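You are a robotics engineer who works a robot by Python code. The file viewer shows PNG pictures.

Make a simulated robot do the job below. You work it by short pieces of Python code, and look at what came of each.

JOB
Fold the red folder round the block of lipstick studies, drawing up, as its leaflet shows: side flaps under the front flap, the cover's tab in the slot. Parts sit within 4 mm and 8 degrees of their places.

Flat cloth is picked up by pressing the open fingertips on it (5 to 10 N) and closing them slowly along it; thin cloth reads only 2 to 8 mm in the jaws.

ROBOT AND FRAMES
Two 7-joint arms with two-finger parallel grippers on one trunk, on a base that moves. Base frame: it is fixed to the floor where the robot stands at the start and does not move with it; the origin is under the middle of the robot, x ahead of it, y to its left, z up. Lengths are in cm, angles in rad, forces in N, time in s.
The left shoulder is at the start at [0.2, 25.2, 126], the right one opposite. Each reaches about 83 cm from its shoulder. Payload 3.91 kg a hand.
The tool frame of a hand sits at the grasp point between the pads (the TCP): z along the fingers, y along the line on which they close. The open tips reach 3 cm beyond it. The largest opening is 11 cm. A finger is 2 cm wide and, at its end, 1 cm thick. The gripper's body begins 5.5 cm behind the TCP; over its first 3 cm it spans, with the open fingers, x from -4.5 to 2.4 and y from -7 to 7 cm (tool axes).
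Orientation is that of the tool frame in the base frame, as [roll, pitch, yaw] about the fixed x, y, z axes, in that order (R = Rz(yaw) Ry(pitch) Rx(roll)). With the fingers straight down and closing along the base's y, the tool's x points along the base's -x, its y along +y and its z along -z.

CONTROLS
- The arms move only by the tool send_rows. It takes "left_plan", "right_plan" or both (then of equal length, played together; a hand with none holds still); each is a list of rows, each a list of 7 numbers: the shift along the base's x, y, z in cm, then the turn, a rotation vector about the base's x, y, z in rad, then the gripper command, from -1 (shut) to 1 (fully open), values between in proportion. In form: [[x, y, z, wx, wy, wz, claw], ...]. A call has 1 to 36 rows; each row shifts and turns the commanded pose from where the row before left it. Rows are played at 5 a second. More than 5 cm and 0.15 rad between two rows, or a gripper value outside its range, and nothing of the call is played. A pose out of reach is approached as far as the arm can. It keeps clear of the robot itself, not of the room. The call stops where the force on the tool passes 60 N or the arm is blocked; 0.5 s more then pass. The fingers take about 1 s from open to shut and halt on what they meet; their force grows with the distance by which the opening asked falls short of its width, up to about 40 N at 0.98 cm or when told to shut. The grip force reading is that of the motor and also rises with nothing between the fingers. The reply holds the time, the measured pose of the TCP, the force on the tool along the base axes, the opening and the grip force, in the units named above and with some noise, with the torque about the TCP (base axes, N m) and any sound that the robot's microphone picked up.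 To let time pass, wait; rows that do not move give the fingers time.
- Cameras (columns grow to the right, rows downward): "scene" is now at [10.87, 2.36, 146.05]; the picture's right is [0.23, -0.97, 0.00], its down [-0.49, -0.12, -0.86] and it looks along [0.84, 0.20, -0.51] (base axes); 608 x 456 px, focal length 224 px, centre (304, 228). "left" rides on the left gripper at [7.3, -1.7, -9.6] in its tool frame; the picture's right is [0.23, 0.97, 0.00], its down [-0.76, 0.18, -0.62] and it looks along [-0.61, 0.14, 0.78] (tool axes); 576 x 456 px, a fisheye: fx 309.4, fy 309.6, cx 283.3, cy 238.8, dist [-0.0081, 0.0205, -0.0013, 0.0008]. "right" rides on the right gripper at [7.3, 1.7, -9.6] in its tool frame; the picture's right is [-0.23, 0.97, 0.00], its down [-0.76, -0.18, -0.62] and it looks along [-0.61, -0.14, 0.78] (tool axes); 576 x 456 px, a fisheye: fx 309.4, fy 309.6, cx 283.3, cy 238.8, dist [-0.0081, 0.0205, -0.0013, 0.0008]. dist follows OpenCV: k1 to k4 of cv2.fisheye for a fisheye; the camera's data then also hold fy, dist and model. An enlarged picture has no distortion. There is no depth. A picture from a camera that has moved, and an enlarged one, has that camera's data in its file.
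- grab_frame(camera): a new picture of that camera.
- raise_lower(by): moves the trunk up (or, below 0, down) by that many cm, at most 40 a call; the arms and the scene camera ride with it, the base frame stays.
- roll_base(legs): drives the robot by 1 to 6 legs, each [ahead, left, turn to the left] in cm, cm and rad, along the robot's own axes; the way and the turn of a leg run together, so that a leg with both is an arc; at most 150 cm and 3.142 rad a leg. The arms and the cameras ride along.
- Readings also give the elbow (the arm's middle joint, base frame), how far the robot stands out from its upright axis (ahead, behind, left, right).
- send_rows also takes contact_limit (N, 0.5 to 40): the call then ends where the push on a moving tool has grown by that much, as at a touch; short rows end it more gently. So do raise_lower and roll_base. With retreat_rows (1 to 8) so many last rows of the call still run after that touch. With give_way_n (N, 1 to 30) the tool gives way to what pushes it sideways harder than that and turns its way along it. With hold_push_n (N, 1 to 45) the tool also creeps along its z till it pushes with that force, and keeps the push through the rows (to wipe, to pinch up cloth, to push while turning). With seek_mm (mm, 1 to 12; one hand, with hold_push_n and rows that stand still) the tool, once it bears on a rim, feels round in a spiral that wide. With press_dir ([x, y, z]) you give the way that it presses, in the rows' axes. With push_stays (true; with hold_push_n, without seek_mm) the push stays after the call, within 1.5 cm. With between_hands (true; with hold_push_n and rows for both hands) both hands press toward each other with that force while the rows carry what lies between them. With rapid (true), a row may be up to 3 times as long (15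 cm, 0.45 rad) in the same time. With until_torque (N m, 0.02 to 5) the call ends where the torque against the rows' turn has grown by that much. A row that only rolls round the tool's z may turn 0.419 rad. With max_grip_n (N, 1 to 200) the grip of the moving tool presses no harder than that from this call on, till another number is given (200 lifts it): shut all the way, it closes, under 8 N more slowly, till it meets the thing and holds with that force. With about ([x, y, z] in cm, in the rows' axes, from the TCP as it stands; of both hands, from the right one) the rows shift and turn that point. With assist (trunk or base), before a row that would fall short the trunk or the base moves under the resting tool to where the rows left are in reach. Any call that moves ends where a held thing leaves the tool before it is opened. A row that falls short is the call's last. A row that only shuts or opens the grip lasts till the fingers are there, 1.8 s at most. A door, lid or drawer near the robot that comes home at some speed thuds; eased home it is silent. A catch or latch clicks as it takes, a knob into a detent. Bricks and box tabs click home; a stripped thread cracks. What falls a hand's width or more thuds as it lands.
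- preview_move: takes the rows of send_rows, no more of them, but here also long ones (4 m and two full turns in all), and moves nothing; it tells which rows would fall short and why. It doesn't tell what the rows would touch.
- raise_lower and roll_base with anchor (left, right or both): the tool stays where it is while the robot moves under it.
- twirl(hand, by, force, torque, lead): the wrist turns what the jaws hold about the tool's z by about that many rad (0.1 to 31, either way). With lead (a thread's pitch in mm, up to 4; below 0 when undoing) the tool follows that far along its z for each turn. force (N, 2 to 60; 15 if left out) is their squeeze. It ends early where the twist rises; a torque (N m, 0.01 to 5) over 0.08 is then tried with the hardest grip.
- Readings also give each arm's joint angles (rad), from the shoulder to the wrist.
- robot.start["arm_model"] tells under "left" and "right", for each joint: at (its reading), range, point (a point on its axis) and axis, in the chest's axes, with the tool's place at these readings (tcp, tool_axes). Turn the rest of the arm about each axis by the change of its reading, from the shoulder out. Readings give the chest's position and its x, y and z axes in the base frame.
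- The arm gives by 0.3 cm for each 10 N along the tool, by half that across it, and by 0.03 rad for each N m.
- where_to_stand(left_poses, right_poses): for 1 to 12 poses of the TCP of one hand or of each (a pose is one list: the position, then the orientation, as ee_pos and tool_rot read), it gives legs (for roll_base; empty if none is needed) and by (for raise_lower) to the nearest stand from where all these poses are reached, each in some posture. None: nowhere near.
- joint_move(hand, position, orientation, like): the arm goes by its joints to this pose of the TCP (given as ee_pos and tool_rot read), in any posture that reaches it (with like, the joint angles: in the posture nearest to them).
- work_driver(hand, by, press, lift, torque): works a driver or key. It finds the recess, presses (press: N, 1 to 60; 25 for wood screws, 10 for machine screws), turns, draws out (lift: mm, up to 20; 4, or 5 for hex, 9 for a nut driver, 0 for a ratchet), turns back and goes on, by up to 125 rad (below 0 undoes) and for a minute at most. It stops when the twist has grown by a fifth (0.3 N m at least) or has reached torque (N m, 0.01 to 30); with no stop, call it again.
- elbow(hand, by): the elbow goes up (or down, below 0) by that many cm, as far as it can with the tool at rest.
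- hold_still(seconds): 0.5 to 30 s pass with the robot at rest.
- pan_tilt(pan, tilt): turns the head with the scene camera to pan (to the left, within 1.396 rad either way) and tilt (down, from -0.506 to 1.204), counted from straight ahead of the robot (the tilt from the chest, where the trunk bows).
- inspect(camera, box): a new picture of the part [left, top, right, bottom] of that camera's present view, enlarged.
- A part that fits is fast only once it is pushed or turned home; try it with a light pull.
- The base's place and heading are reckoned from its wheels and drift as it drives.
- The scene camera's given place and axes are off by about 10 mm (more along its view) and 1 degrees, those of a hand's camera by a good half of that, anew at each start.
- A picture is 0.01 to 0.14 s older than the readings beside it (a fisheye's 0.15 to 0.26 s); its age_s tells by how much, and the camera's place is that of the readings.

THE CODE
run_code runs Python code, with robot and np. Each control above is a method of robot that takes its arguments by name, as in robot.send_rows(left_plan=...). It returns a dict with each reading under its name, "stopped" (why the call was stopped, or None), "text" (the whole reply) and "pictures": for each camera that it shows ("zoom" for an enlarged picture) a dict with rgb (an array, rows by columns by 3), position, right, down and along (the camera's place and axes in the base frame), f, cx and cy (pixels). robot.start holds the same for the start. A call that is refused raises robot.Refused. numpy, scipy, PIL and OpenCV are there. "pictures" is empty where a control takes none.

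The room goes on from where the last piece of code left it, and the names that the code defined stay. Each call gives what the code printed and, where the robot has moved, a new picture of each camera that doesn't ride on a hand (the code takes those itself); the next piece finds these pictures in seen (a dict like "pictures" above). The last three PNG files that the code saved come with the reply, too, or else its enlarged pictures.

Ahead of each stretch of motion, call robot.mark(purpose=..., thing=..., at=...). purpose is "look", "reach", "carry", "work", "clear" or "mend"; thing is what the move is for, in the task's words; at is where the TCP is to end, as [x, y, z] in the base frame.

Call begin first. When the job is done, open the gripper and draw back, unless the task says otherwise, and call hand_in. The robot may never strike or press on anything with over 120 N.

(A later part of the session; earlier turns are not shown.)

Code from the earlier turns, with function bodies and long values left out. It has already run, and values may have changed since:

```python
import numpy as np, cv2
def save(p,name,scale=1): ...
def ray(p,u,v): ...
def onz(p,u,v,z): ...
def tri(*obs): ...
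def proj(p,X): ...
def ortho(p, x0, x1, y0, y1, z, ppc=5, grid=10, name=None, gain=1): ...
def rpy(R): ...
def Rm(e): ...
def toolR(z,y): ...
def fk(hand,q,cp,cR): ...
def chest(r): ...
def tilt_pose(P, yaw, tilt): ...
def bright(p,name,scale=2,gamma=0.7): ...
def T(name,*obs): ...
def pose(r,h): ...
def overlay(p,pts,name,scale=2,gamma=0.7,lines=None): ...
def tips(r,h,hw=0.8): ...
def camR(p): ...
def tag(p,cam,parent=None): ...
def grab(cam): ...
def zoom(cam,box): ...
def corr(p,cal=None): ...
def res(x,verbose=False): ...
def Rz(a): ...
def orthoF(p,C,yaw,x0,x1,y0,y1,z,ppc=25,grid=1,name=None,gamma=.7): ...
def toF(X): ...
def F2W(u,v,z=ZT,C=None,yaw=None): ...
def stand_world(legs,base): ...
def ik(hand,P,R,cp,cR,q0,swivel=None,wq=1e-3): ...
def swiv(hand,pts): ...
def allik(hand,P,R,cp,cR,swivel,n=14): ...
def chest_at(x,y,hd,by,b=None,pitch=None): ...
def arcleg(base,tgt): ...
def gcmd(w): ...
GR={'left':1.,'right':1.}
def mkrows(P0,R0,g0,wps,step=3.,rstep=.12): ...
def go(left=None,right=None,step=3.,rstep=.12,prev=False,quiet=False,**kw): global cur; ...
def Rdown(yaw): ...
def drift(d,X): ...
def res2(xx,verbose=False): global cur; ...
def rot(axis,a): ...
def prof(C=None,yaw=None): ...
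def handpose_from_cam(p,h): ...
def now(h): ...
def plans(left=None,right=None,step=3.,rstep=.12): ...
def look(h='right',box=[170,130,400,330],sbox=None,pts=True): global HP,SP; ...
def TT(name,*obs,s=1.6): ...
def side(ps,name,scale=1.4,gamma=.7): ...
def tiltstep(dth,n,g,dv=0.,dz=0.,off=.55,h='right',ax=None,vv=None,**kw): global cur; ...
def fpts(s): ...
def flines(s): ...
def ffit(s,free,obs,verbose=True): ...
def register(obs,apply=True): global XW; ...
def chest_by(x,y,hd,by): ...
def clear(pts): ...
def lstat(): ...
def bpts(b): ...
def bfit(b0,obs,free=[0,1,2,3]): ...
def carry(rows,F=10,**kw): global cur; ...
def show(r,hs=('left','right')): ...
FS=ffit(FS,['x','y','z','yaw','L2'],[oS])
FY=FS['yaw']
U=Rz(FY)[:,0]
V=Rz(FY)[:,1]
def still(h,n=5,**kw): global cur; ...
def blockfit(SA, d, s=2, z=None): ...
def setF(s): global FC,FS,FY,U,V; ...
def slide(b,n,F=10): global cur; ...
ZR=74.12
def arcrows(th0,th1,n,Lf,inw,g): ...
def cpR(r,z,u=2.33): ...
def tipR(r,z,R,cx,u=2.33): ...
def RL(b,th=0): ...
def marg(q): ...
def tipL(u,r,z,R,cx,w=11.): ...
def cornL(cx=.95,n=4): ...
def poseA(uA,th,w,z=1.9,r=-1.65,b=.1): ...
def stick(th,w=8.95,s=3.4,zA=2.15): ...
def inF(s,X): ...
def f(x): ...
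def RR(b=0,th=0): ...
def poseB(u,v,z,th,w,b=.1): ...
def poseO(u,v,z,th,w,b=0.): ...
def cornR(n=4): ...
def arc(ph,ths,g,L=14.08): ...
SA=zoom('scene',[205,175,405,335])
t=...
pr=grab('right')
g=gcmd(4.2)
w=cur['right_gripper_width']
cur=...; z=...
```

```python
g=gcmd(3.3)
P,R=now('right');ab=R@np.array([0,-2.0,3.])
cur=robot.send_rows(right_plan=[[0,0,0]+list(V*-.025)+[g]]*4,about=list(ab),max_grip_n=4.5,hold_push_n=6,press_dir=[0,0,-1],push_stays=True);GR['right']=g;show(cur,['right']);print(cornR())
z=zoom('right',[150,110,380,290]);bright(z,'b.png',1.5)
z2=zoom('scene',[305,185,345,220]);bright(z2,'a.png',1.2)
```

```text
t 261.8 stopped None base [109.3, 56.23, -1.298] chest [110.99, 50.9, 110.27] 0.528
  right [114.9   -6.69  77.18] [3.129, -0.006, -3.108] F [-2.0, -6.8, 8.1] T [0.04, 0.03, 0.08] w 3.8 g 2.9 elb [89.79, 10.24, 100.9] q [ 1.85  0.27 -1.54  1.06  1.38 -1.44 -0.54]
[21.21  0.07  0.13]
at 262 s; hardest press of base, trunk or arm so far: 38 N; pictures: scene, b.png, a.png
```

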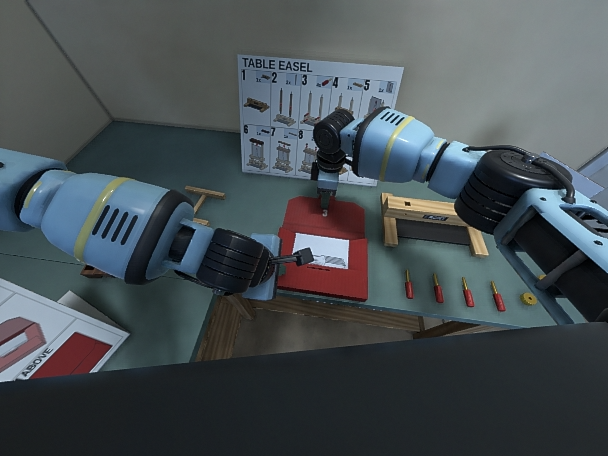

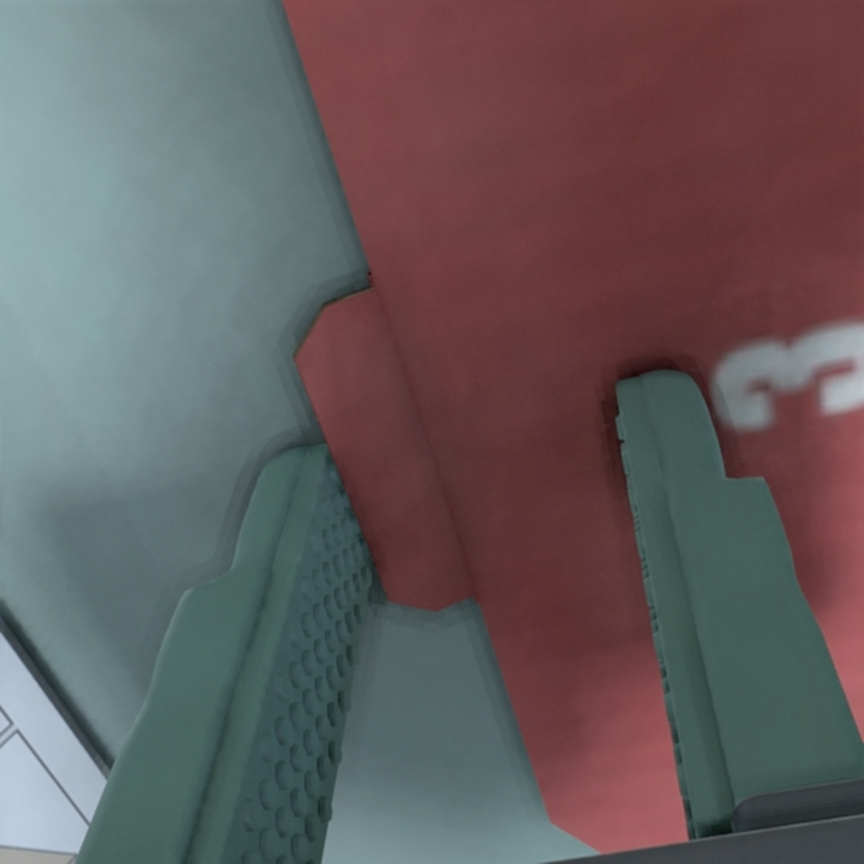

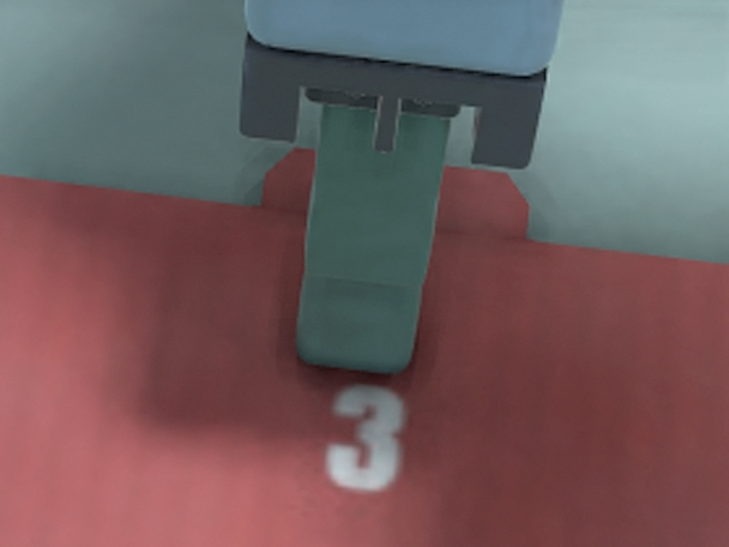

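```python
g=gcmd(2.6)
P,R=now('right');ab=R@np.array([0,1.9+.5,3.])
cur=robot.send_rows(right_plan=[list(-U*k)+list(V*-.04)+[g] for k in (.02,.04,.07,.1)],about=list(ab),max_grip_n=5,hold_push_n=8,press_dir=[0,0,-1],push_stays=True);GR['right']=g;show(cur);print(cornR())
z=zoom('right',[150,110,380,290]);bright(z,'b.png',1.5)
z2=zoom('scene',[305,185,345,220]);bright(z2,'a.png',1.2)
```

```text
t 263.3 stopped None base [109.3, 56.24, -1.298] chest [111.0, 50.94, 110.26] 0.528
  left [122.27  18.41  79.27] [-2.774, -0.187, -3.13] F [0.6, 3.1, 17.5] T [0.0, -0.08, 0.04] w 0.0 g 30.9 elb [153.89, 27.59, 109.08] q [ 2.14  0.38 -2.05  2.19 -2.26  1.04  0.26]
  right [114.88  -5.88  77.52] [-2.998, -0.002, -3.105] F [-1.1, -2.9, 6.9] T [0.01, 0.02, 0.01] w 2.66 g 0.1 elb [87.73, 9.89, 101.22] q [ 1.85  0.35 -1.57  1.28  1.24 -1.37 -0.36]
[20.31  0.09  0.67]
at 263 s; hardest press of base, trunk or arm so far: 38 N; pictures: scene, b.png, a.png
```

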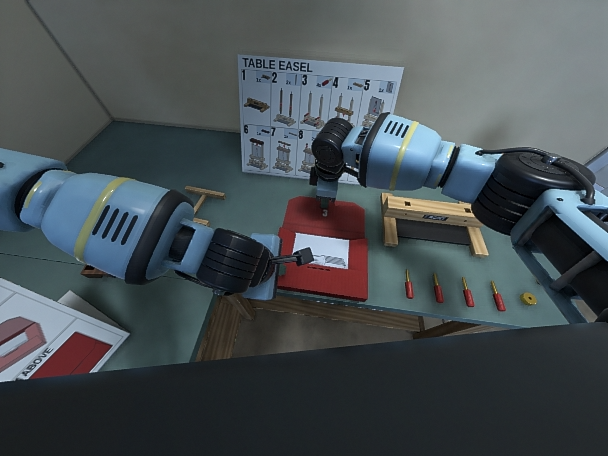

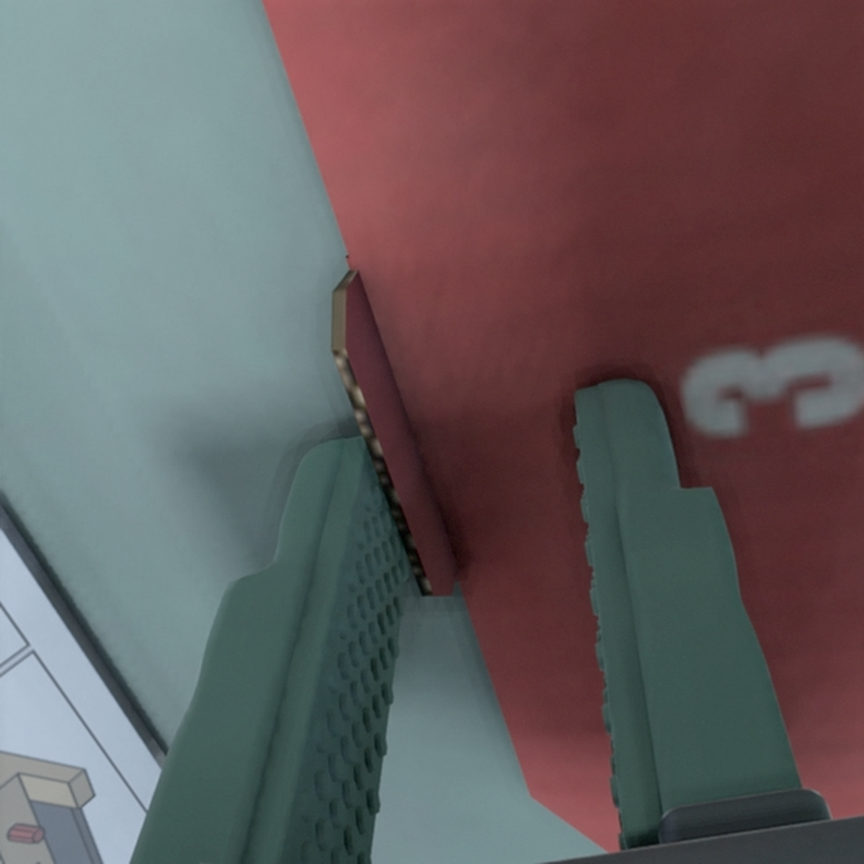

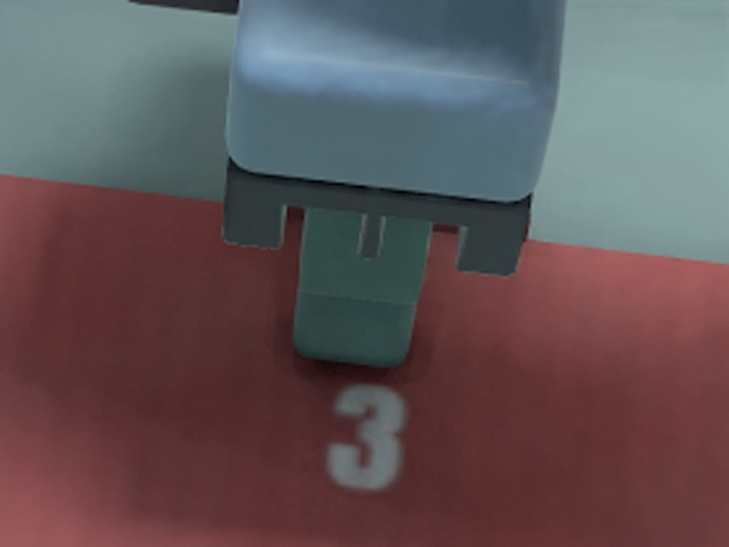

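```python
ZR=74.29
P,R=now('right');ab=R@np.array([0,-1.33,3.])
rows=[list(U*du+np.array([0,0,dz]))+list(V*a)+[g] for du,dz,a in ((-.12,.7,.05),(-.35,.08,.05),(-.35,-.1,.04),(-.17,-.22,0),(0,-.15,0))]
cur=robot.send_rows(right_plan=rows,about=list(ab),max_grip_n=200,contact_limit=12);show(cur);print(cornR())
z=zoom('right',[150,110,380,290]);bright(z,'b.png',1.5)
z2=zoom('scene',[305,185,345,220]);bright(z2,'a.png',1.2)
```

```text
t 264.7 stopped None base [109.3, 56.24, -1.298] chest [111.0, 50.94, 110.26] 0.528
  left [122.26  18.41  79.26] [-2.774, -0.187, -3.13] F [0.6, 1.8, 16.9] T [-0.01, -0.06, -0.01] w 0.0 g 30.9 elb [153.89, 27.59, 109.08] q [ 2.14  0.38 -2.05  2.19 -2.26  1.04  0.26]
  right [114.92  -5.07  77.79] [3.139, 0.0, -3.107] F [-0.7, 2.5, 2.4] T [0.02, -0.03, 0.01] w 2.67 g 0.0 elb [88.55, 9.99, 101.09] q [ 1.84  0.31 -1.53  1.19  1.36 -1.45 -0.46]
[18.99  0.07  0.45]
at 265 s; hardest press of base, trunk or arm so far: 38 N; pictures: scene, b.png, a.png
```

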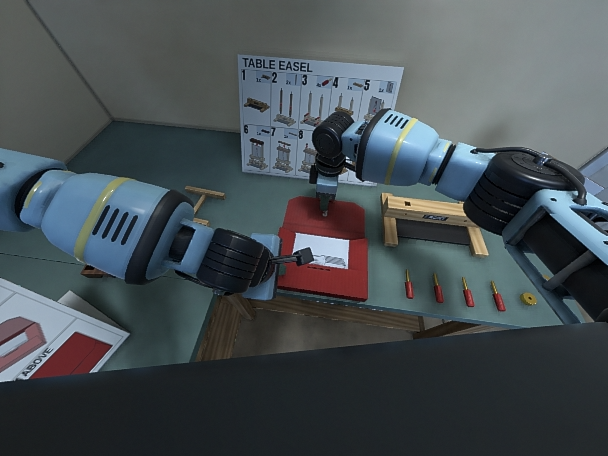

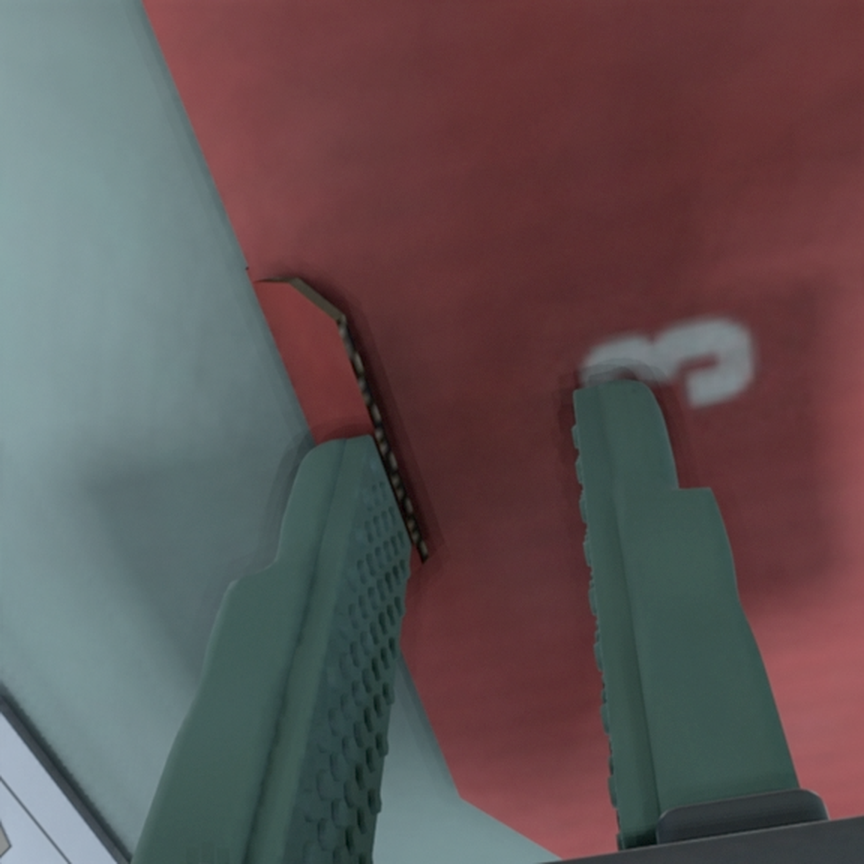

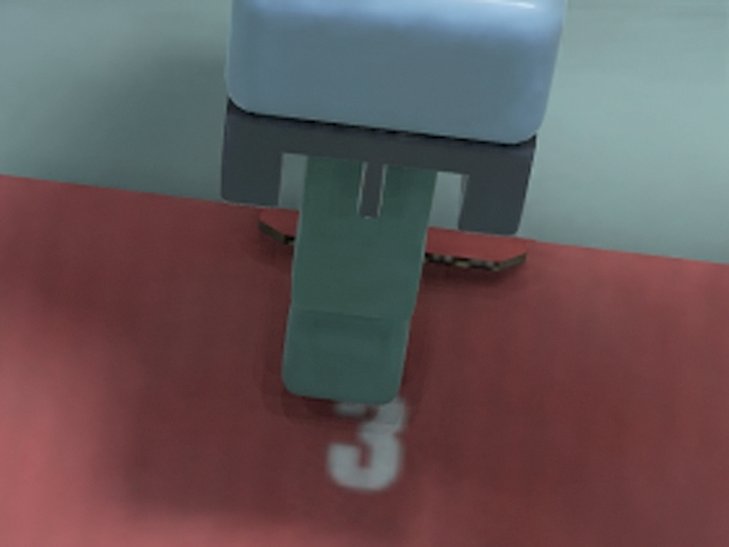

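```python
FR=dict(FS);FR.update(C1=0,C3=2.6)
FR=ffit(FR,['x','y','C3'],[(z,1.5,dict(TrR=(247,268),TtR=(343,317),TtL=(423,562),CeL=(459,797)))])
print(toF(np.array([FR['x'],FR['y'],FR['z']])))
robot.mark(purpose='reach',thing='cover',at=list(map(float,poseO(20.6,.1,-.1,.15,4.)[0])))
go(right=[(*poseO(19.45,.1,1.35,.02,2.9),gcmd(3.),2),(*poseO(20.3,.1,2.3,.1,3.8),gcmd(4.),2),(*poseO(20.85,.1,2.2,.15,4.),gcmd(4.),1)]);print(cornR())
z=zoom('right',[150,110,380,290]);bright(z,'b.png',1.5)
z2=zoom('scene',[305,185,345,220]);bright(z2,'a.png',1.2)
SA=zoom('scene',[205,175,405,335]); bright(SA,'c.png',2)
```

```text
{'x': 113.39, 'y': 13.17, 'C3': 147.0} res [ 1.  5. -7. -7.  5.  3.  3.  2.]
[-0.38 -0.57  0.  ]
t 266.1 stopped None base [109.3, 56.23, -1.298] chest [111.01, 50.9, 110.26] 0.528
  right [114.98  -6.83  79.61] [2.988, 0.0, -3.1] F [0.5, -0.2, 0.8] T [0.0, -0.01, 0.01] w 3.99 g 0.1 elb [91.78, 10.17, 101.76] q [ 1.87  0.21 -1.47  0.91  1.49 -1.57 -0.66]
[21.11  0.22  2.11]
at 266 s; hardest press of base, trunk or arm so far: 38 N; pictures: scene, b.png, a.png, c.png
```

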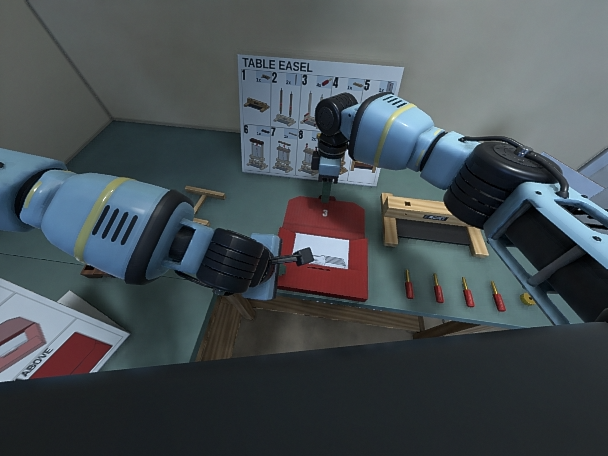

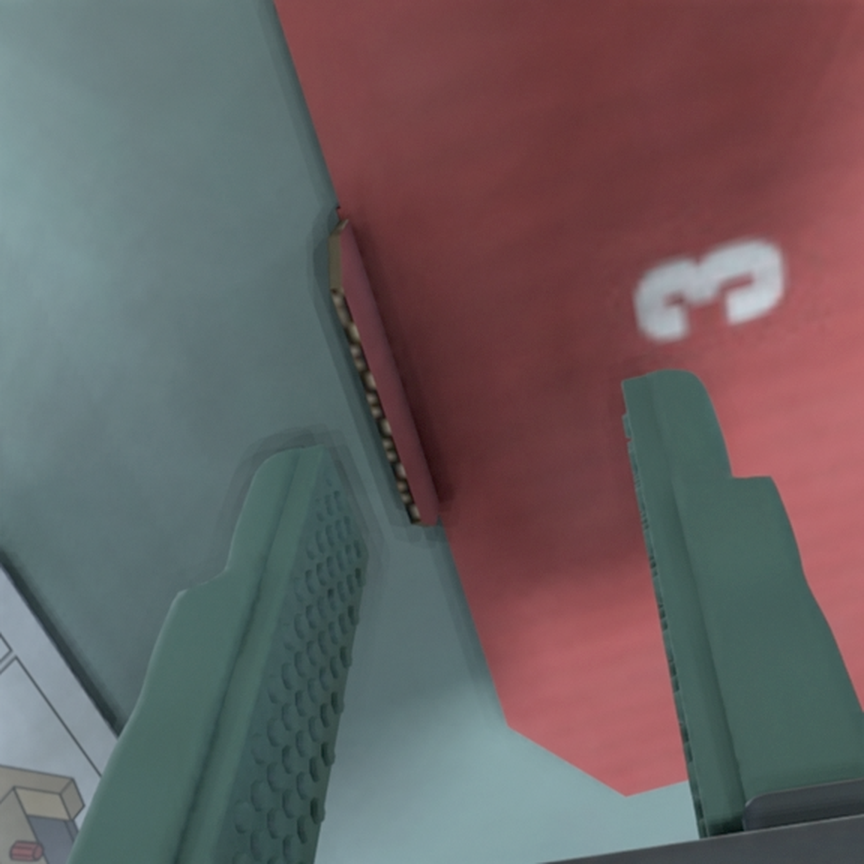

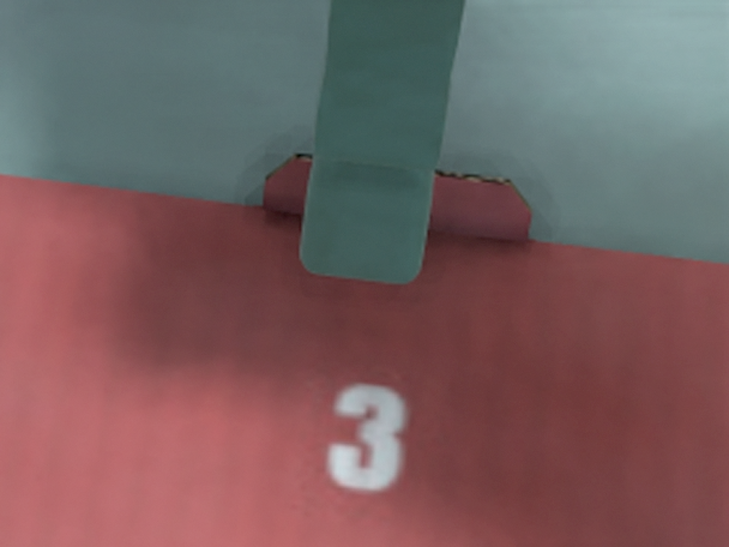

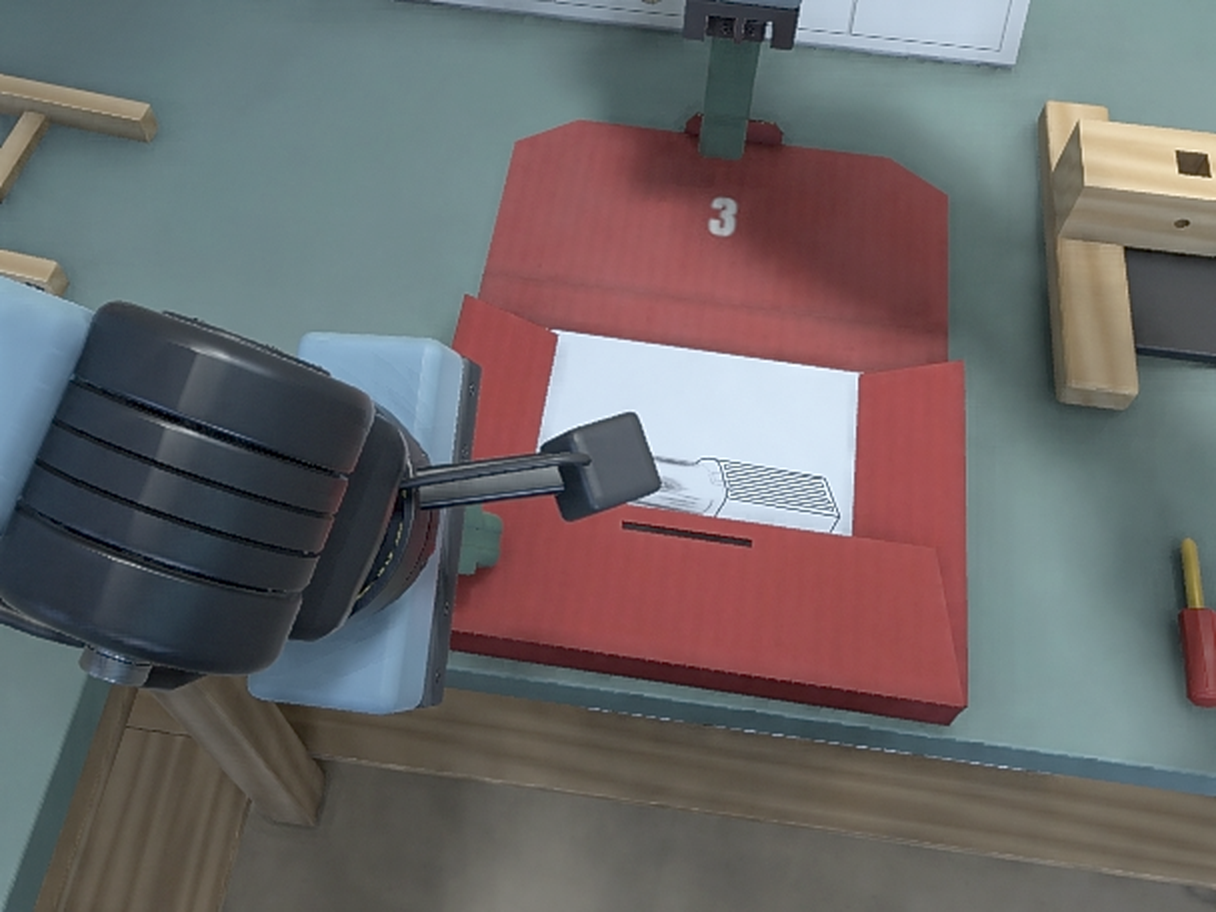

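```python
t=dict(FS);t['C1']=0;t['C3']=1.4
t=ffit(t,['x','y','yaw','F2'],[(SA,2,dict(FeR=(935,548),nRf=(950,724),Rhf=(968,705),Rhc=(963,361),Lhc=(465,295),slotL=(623,525),slotR=(752,543),CeR=(890,158),CsR=(947,196),CsL=(515,143),CeL=(580,120)))])
setF(t);RH=Rdown(FY+np.pi/2)
t2=ffit(t,['x','y','C3'],[(z2,1.2,dict(TrR=(530,240),TrL=(262,207),TtR=(510,183),TtL=(297,158)))])
FR=dict(FS);FR.update(C1=0,C3=1.4)
FR=ffit(FR,['x','y','z','C3'],[(z,1.5,dict(TrR=(342,208),TtR=(343,290),TtL=(420,521),CeL=(507,725),CsL=(626,795)))])
print(toF(np.array([FR['x'],FR['y'],FR['z']])))
X=tri([corr(z),corr(z2)],[np.array([343,290])/1.5,np.array([510,183])/1.2]) if False else None
zz=zoom('right',[225,135,290,260]);bright(zz,'a.png',1.5)
```

```text
{'x': 113.91, 'y': 12.89, 'yaw': -88.3, 'F2': 95.9} res [ 1. -2.  0. -4.  1.  0.  3.  0. -2. -2. -1.  0. -2.  1.  1.  2.  2.  2. -1.  0. -2.  1.]
{'x': 113.92, 'y': 12.74, 'C3': 84.9} res [-1.  0.  0. -0.  4.  1. -3. -1.]
{'x': 113.83, 'y': 13.12, 'z': 73.82, 'C3': 80.0} res [ 2.  6. -3. -8.  2.  4.  1.  0. -2. -1.]
[-0.23 -0.07 -0.09]
at 266 s; hardest press of base, trunk or arm so far: 38 N; pictures: a.png
```

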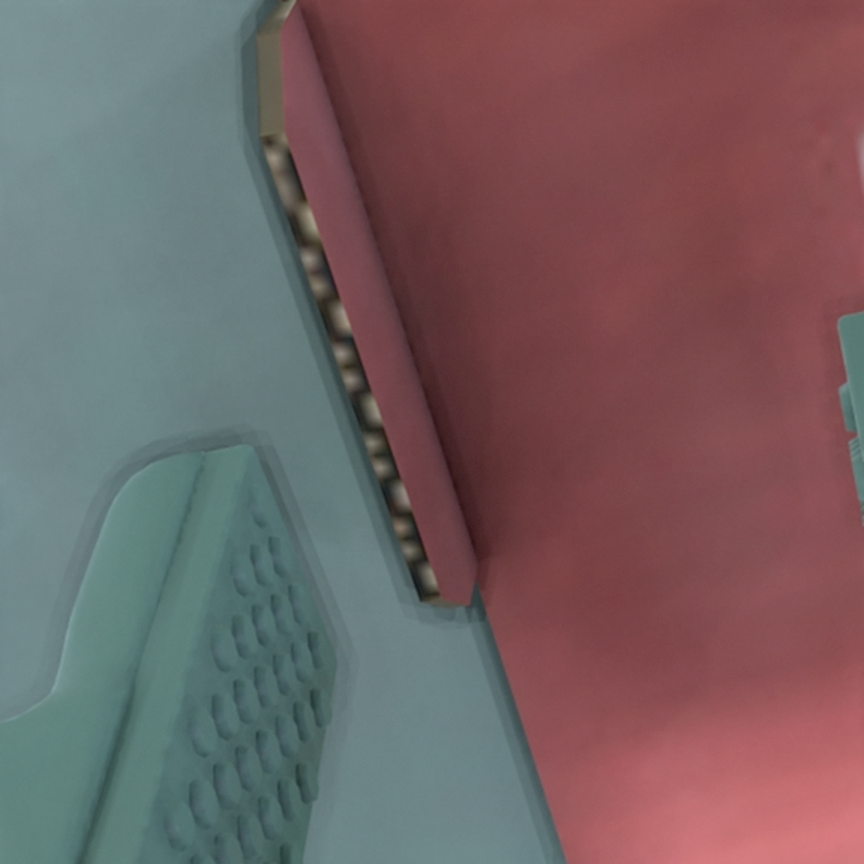

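```python
robot.mark(purpose='work',thing="cover's tab",at=list(map(float,poseO(19.1,0,.2,0,3.)[0])))
g3=gcmd(3.)
go(right=[(*poseO(20.6,0,1.0,.08,3.4),gcmd(3.4),2),(*poseO(19.9,0,.95,.03,3.),g3,2),(*poseO(19.3,0,.6,0,3.),g3,2),(*poseO(19.15,0,.2,0,3.),g3,2)],contact_limit=9);print(cornR())
z=zoom('right',[150,110,380,290]);bright(z,'b.png',1.5)
z2=zoom('scene',[305,185,345,220]);bright(z2,'a.png',1.2)
```

```text
t 268.3 stopped None base [109.3, 56.23, -1.298] chest [111.01, 50.92, 110.0] 0.529
  right [114.44  -4.83  77.5 ] [3.139, 0.0, -3.11] F [-0.7, -0.4, 2.1] T [-0.02, -0.01, 0.02] w 3.0 g 0.0 elb [87.76, 9.84, 101.16] q [ 1.85  0.33 -1.54  1.21  1.37 -1.44 -0.44]
[19.08 -0.01  0.28]
at 268 s; hardest press of base, trunk or arm so far: 38 N; pictures: scene, b.png, a.png
```

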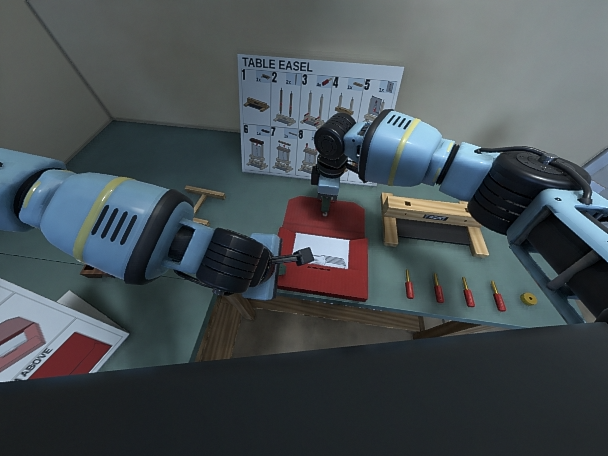

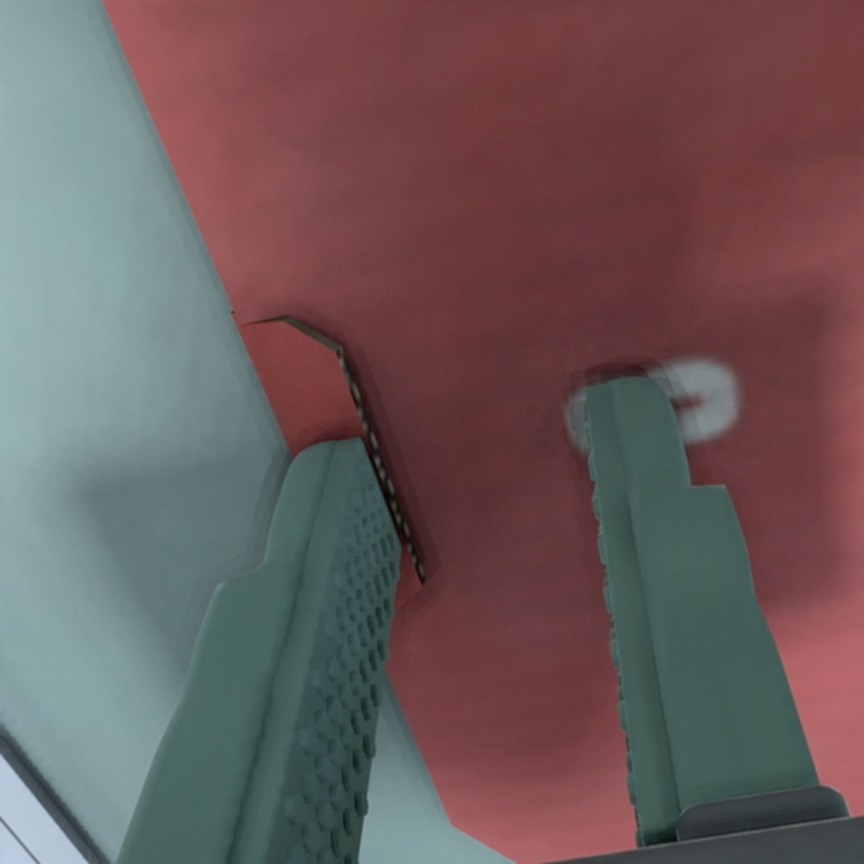

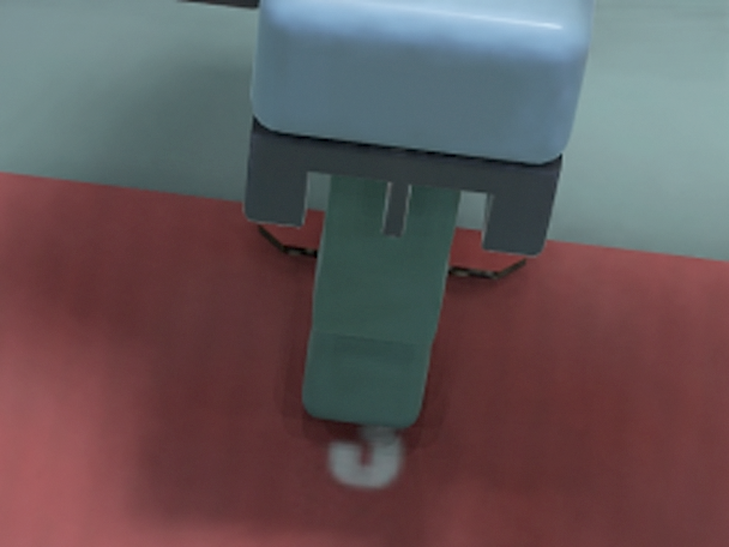

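```python
t2=dict(FS);t2['C3']=2.7
for y in (267,274): ffit(t2,['x','y','C3'],[(z2,1.2,dict(TrR=(530,240),TrL=(262,207),TtR=(493,y)))])
robot.mark(purpose='reach',thing='cover',at=list(map(float,poseO(21.,0,.25,0,1.8)[0])))
go(right=[(*poseO(19.6,0,1.0,0,2.9),gcmd(2.9),2),(*poseO(20.5,0,1.1,0,2.4),gcmd(2.4),2),(*poseO(21.1,0,.3,0,1.9),gcmd(1.9),2)]);print(cornR())
z=zoom('right',[150,110,380,290]);bright(z,'b.png',1.5)
z2=zoom('scene',[305,185,345,220]);bright(z2,'a.png',1.2)
zz=zoom('right',[215,150,335,270]);bright(zz,'c.png',1.5)
```

```text
{'x': 113.99, 'y': 12.8, 'C3': 156.3} res [-4. -0. -3. -1.  7.  1.]
{'x': 113.98, 'y': 12.8, 'C3': 162.4} res [-4. -0. -3. -1.  6.  1.]
t 270.1 stopped None base [109.3, 56.24, -1.298] chest [111.01, 50.91, 109.99] 0.53
  right [114.4   -7.13  77.55] [-3.138, -0.004, -3.11] F [0.1, 0.2, 0.6] T [0.01, 0.01, 0.0] w 1.88 g 0.0 elb [89.2, 9.85, 101.27] q [ 1.85  0.29 -1.53  1.08  1.38 -1.44 -0.53]
[20.92 -0.18  0.24]
at 270 s; hardest press of base, trunk or arm so far: 38 N; pictures: scene, b.png, a.png, c.png
```

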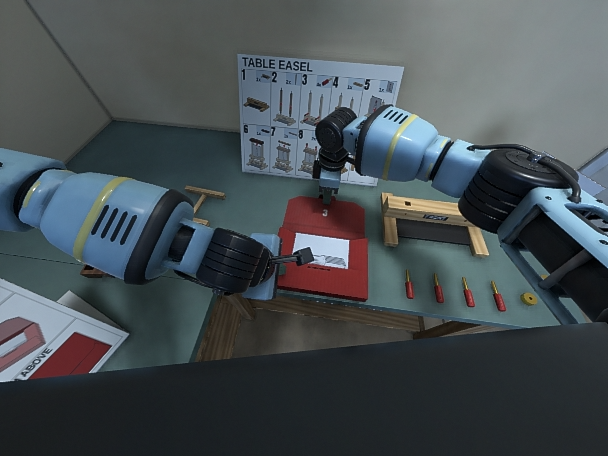

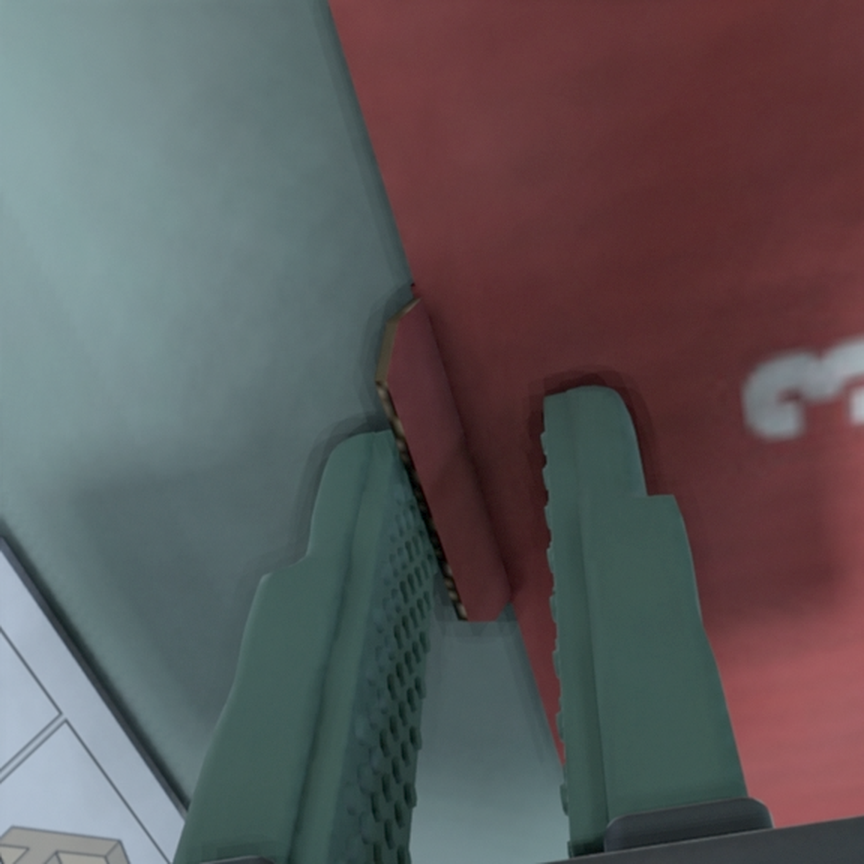

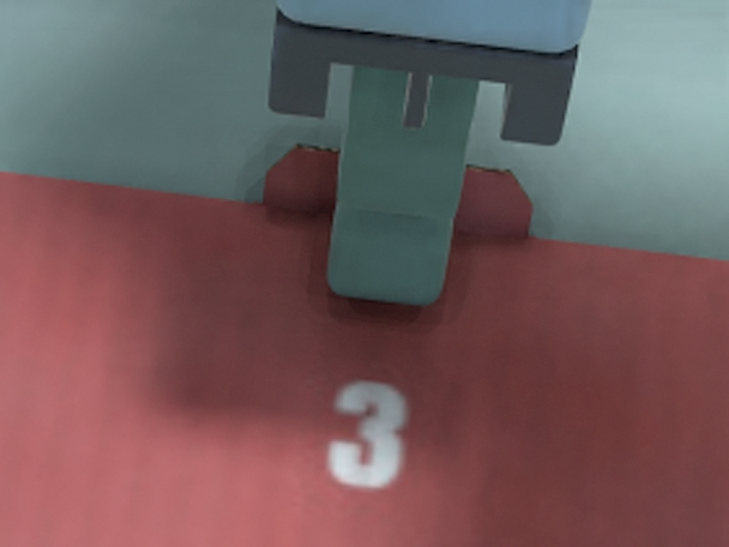

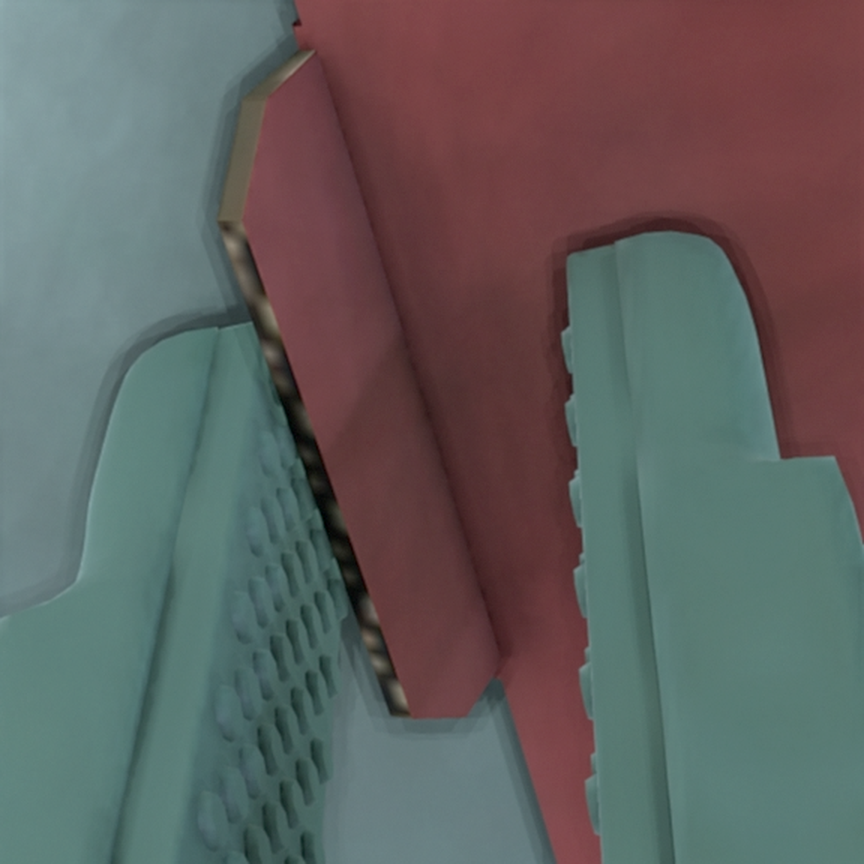

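```python
robot.mark(purpose='work',thing='cover',at=list(map(float,F2W(13.8,0,ZR+13.2))))
cur=robot.send_rows(right_plan=[list(U*.1)+[0,0,0,gcmd(1.0)],list(U*.1)+[0,0,0,-1],[0,0,0,0,0,0,-1]],max_grip_n=15);GR['right']=-1;show(cur,['right'])
P,R=now('right');ab=R@np.array([0,0,3.3])
ph=np.radians([0,3,8,14,20,26]);L=12.7
rows=[list(U*L*(np.cos(ph[i+1])-np.cos(ph[i]))+np.array([0,0,L*(np.sin(ph[i+1])-np.sin(ph[i]))]))+list(V*a)+[-1] for i,a in enumerate([0,-.01,-.03,-.05,-.06])]
cur=robot.send_rows(right_plan=rows,about=list(ab));show(cur);print(cornR())
z=zoom('right',[150,110,380,290]);bright(z,'b.png',1.2)
SA=zoom('scene',[205,165,405,325]); bright(SA,'c.png',2)
```

```text
t 271.3 stopped None base [109.3, 56.23, -1.298] chest [111.01, 50.9, 110.0] 0.53
  right [114.55  -7.41  77.6 ] [-3.137, -0.004, -3.115] F [0.5, -1.2, 0.6] T [-0.04, 0.01, 0.21] w 0.1 g 39.4 elb [89.65, 10.25, 101.49] q [ 1.85  0.28 -1.53  1.06  1.37 -1.44 -0.53]
t 272.6 stopped None base [109.3, 56.24, -1.298] chest [111.0, 50.91, 109.98] 0.53
  left [122.28  18.43  79.21] [-2.774, -0.187, -3.13] F [0.9, 0.9, 18.1] T [-0.02, -0.07, -0.01] w 0.0 g 31.3 elb [153.74, 27.74, 109.26] q [ 2.15  0.38 -2.05  2.19 -2.25  1.04  0.26]
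  right [114.56  -5.68  82.95] [-2.988, -0.004, -3.109] F [0.1, -0.7, -1.0] T [-0.01, 0.01, 0.11] w 0.04 g 40.1 elb [86.17, 9.35, 103.95] q [ 1.94  0.38 -1.55  1.37  1.29 -1.46 -0.33]
[18.95 -0.02  5.75]
at 273 s; hardest press of base, trunk or arm so far: 38 N; pictures: scene, b.png, c.png
```

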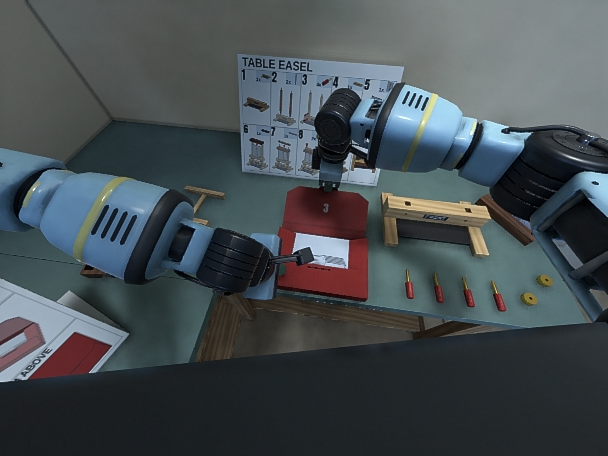

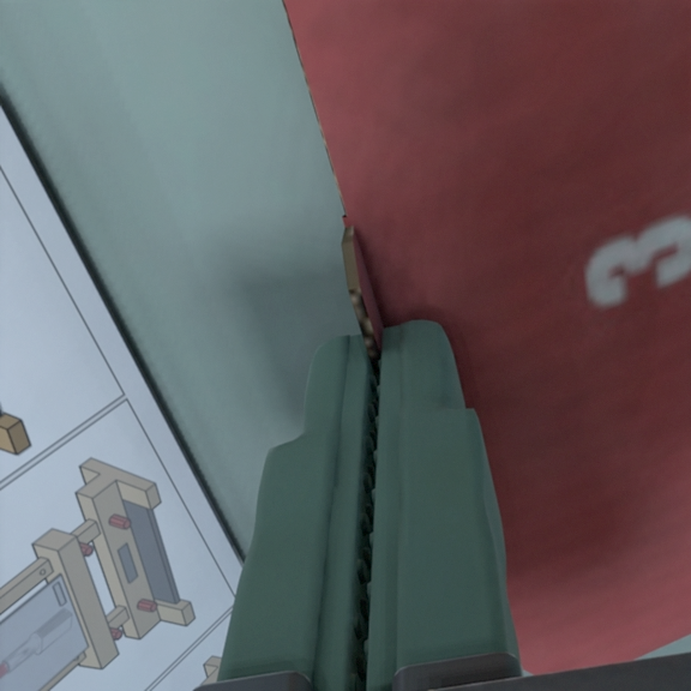

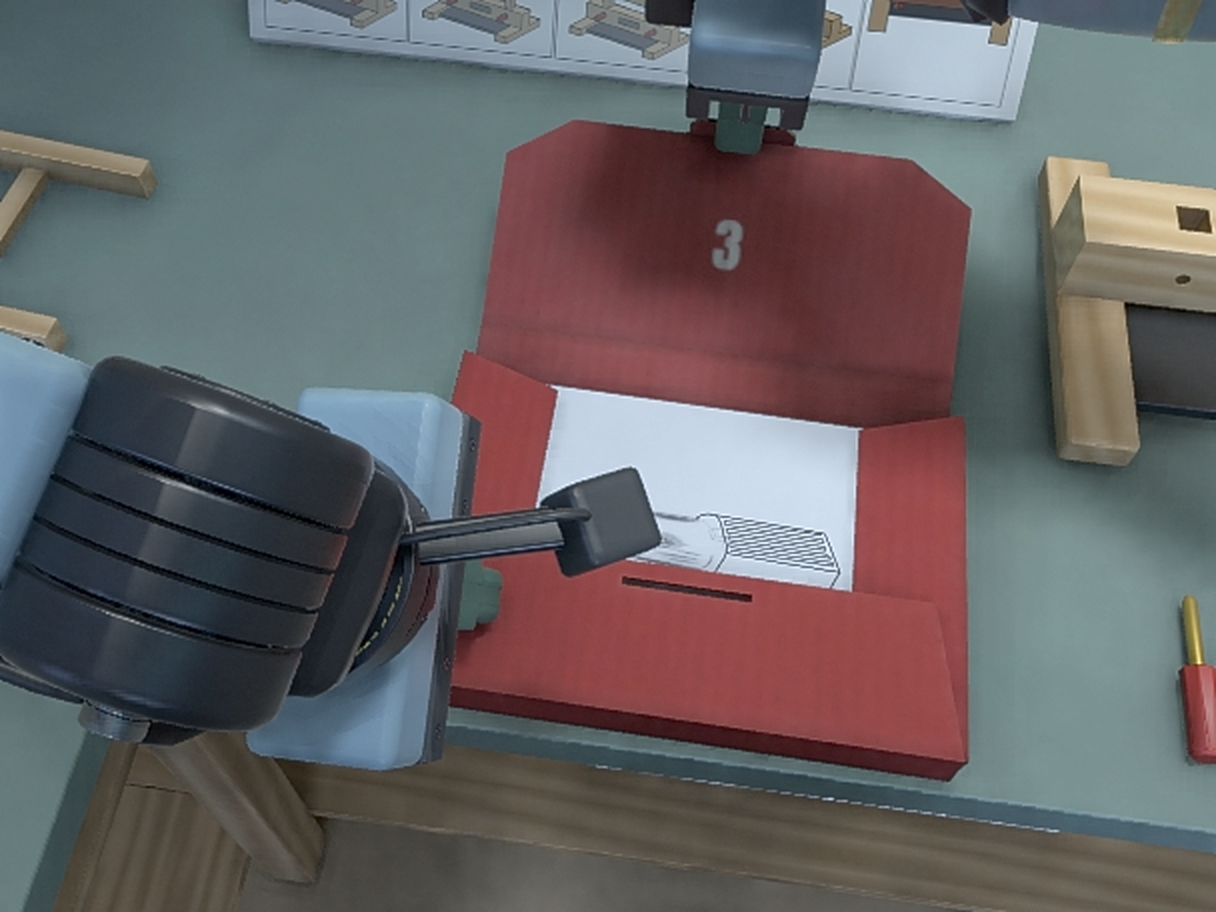

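```python
P,R=now('right');ab=R@np.array([0,0,3.3])
ph=np.radians(np.linspace(26,58,6))
rows=[list(U*L*(np.cos(ph[i+1])-np.cos(ph[i]))+np.array([0,0,L*(np.sin(ph[i+1])-np.sin(ph[i]))]))+list(V*-.094)+[-1] for i in range(5)]
print(robot.preview_move(right_plan=rows)['text'])
cur=robot.send_rows(right_plan=rows,about=list(ab));show(cur);print(cornR())
pr=grab('right');bright(pr,'b.png',1.5)
SA=zoom('scene',[205,165,405,325]); bright(SA,'c.png',2)
```

```text
every row is in reach
t 274.2 stopped None base [109.3, 56.23, -1.298] chest [111.0, 50.88, 109.98] 0.53
  left [122.26  18.41  79.25] [-2.772, -0.19, -3.131] F [0.5, 1.7, 17.2] T [-0.03, -0.04, 0.03] w 0.0 g 31.0 elb [153.74, 27.74, 109.26] q [ 2.15  0.38 -2.05  2.2  -2.25  1.04  0.26]
  right [114.29   0.42  87.7 ] [-2.523, -0.002, -3.113] F [-1.4, 1.7, -4.0] T [0.09, -0.02, 0.18] w 0.04 g 39.6 elb [83.3, 9.32, 106.2] q [ 2.01  0.47 -1.65  1.93  0.84 -1.58  0.16]
[14.15 -0.1  10.96]
at 274 s; hardest press of base, trunk or arm so far: 38 N; pictures: scene, b.png, c.png
```

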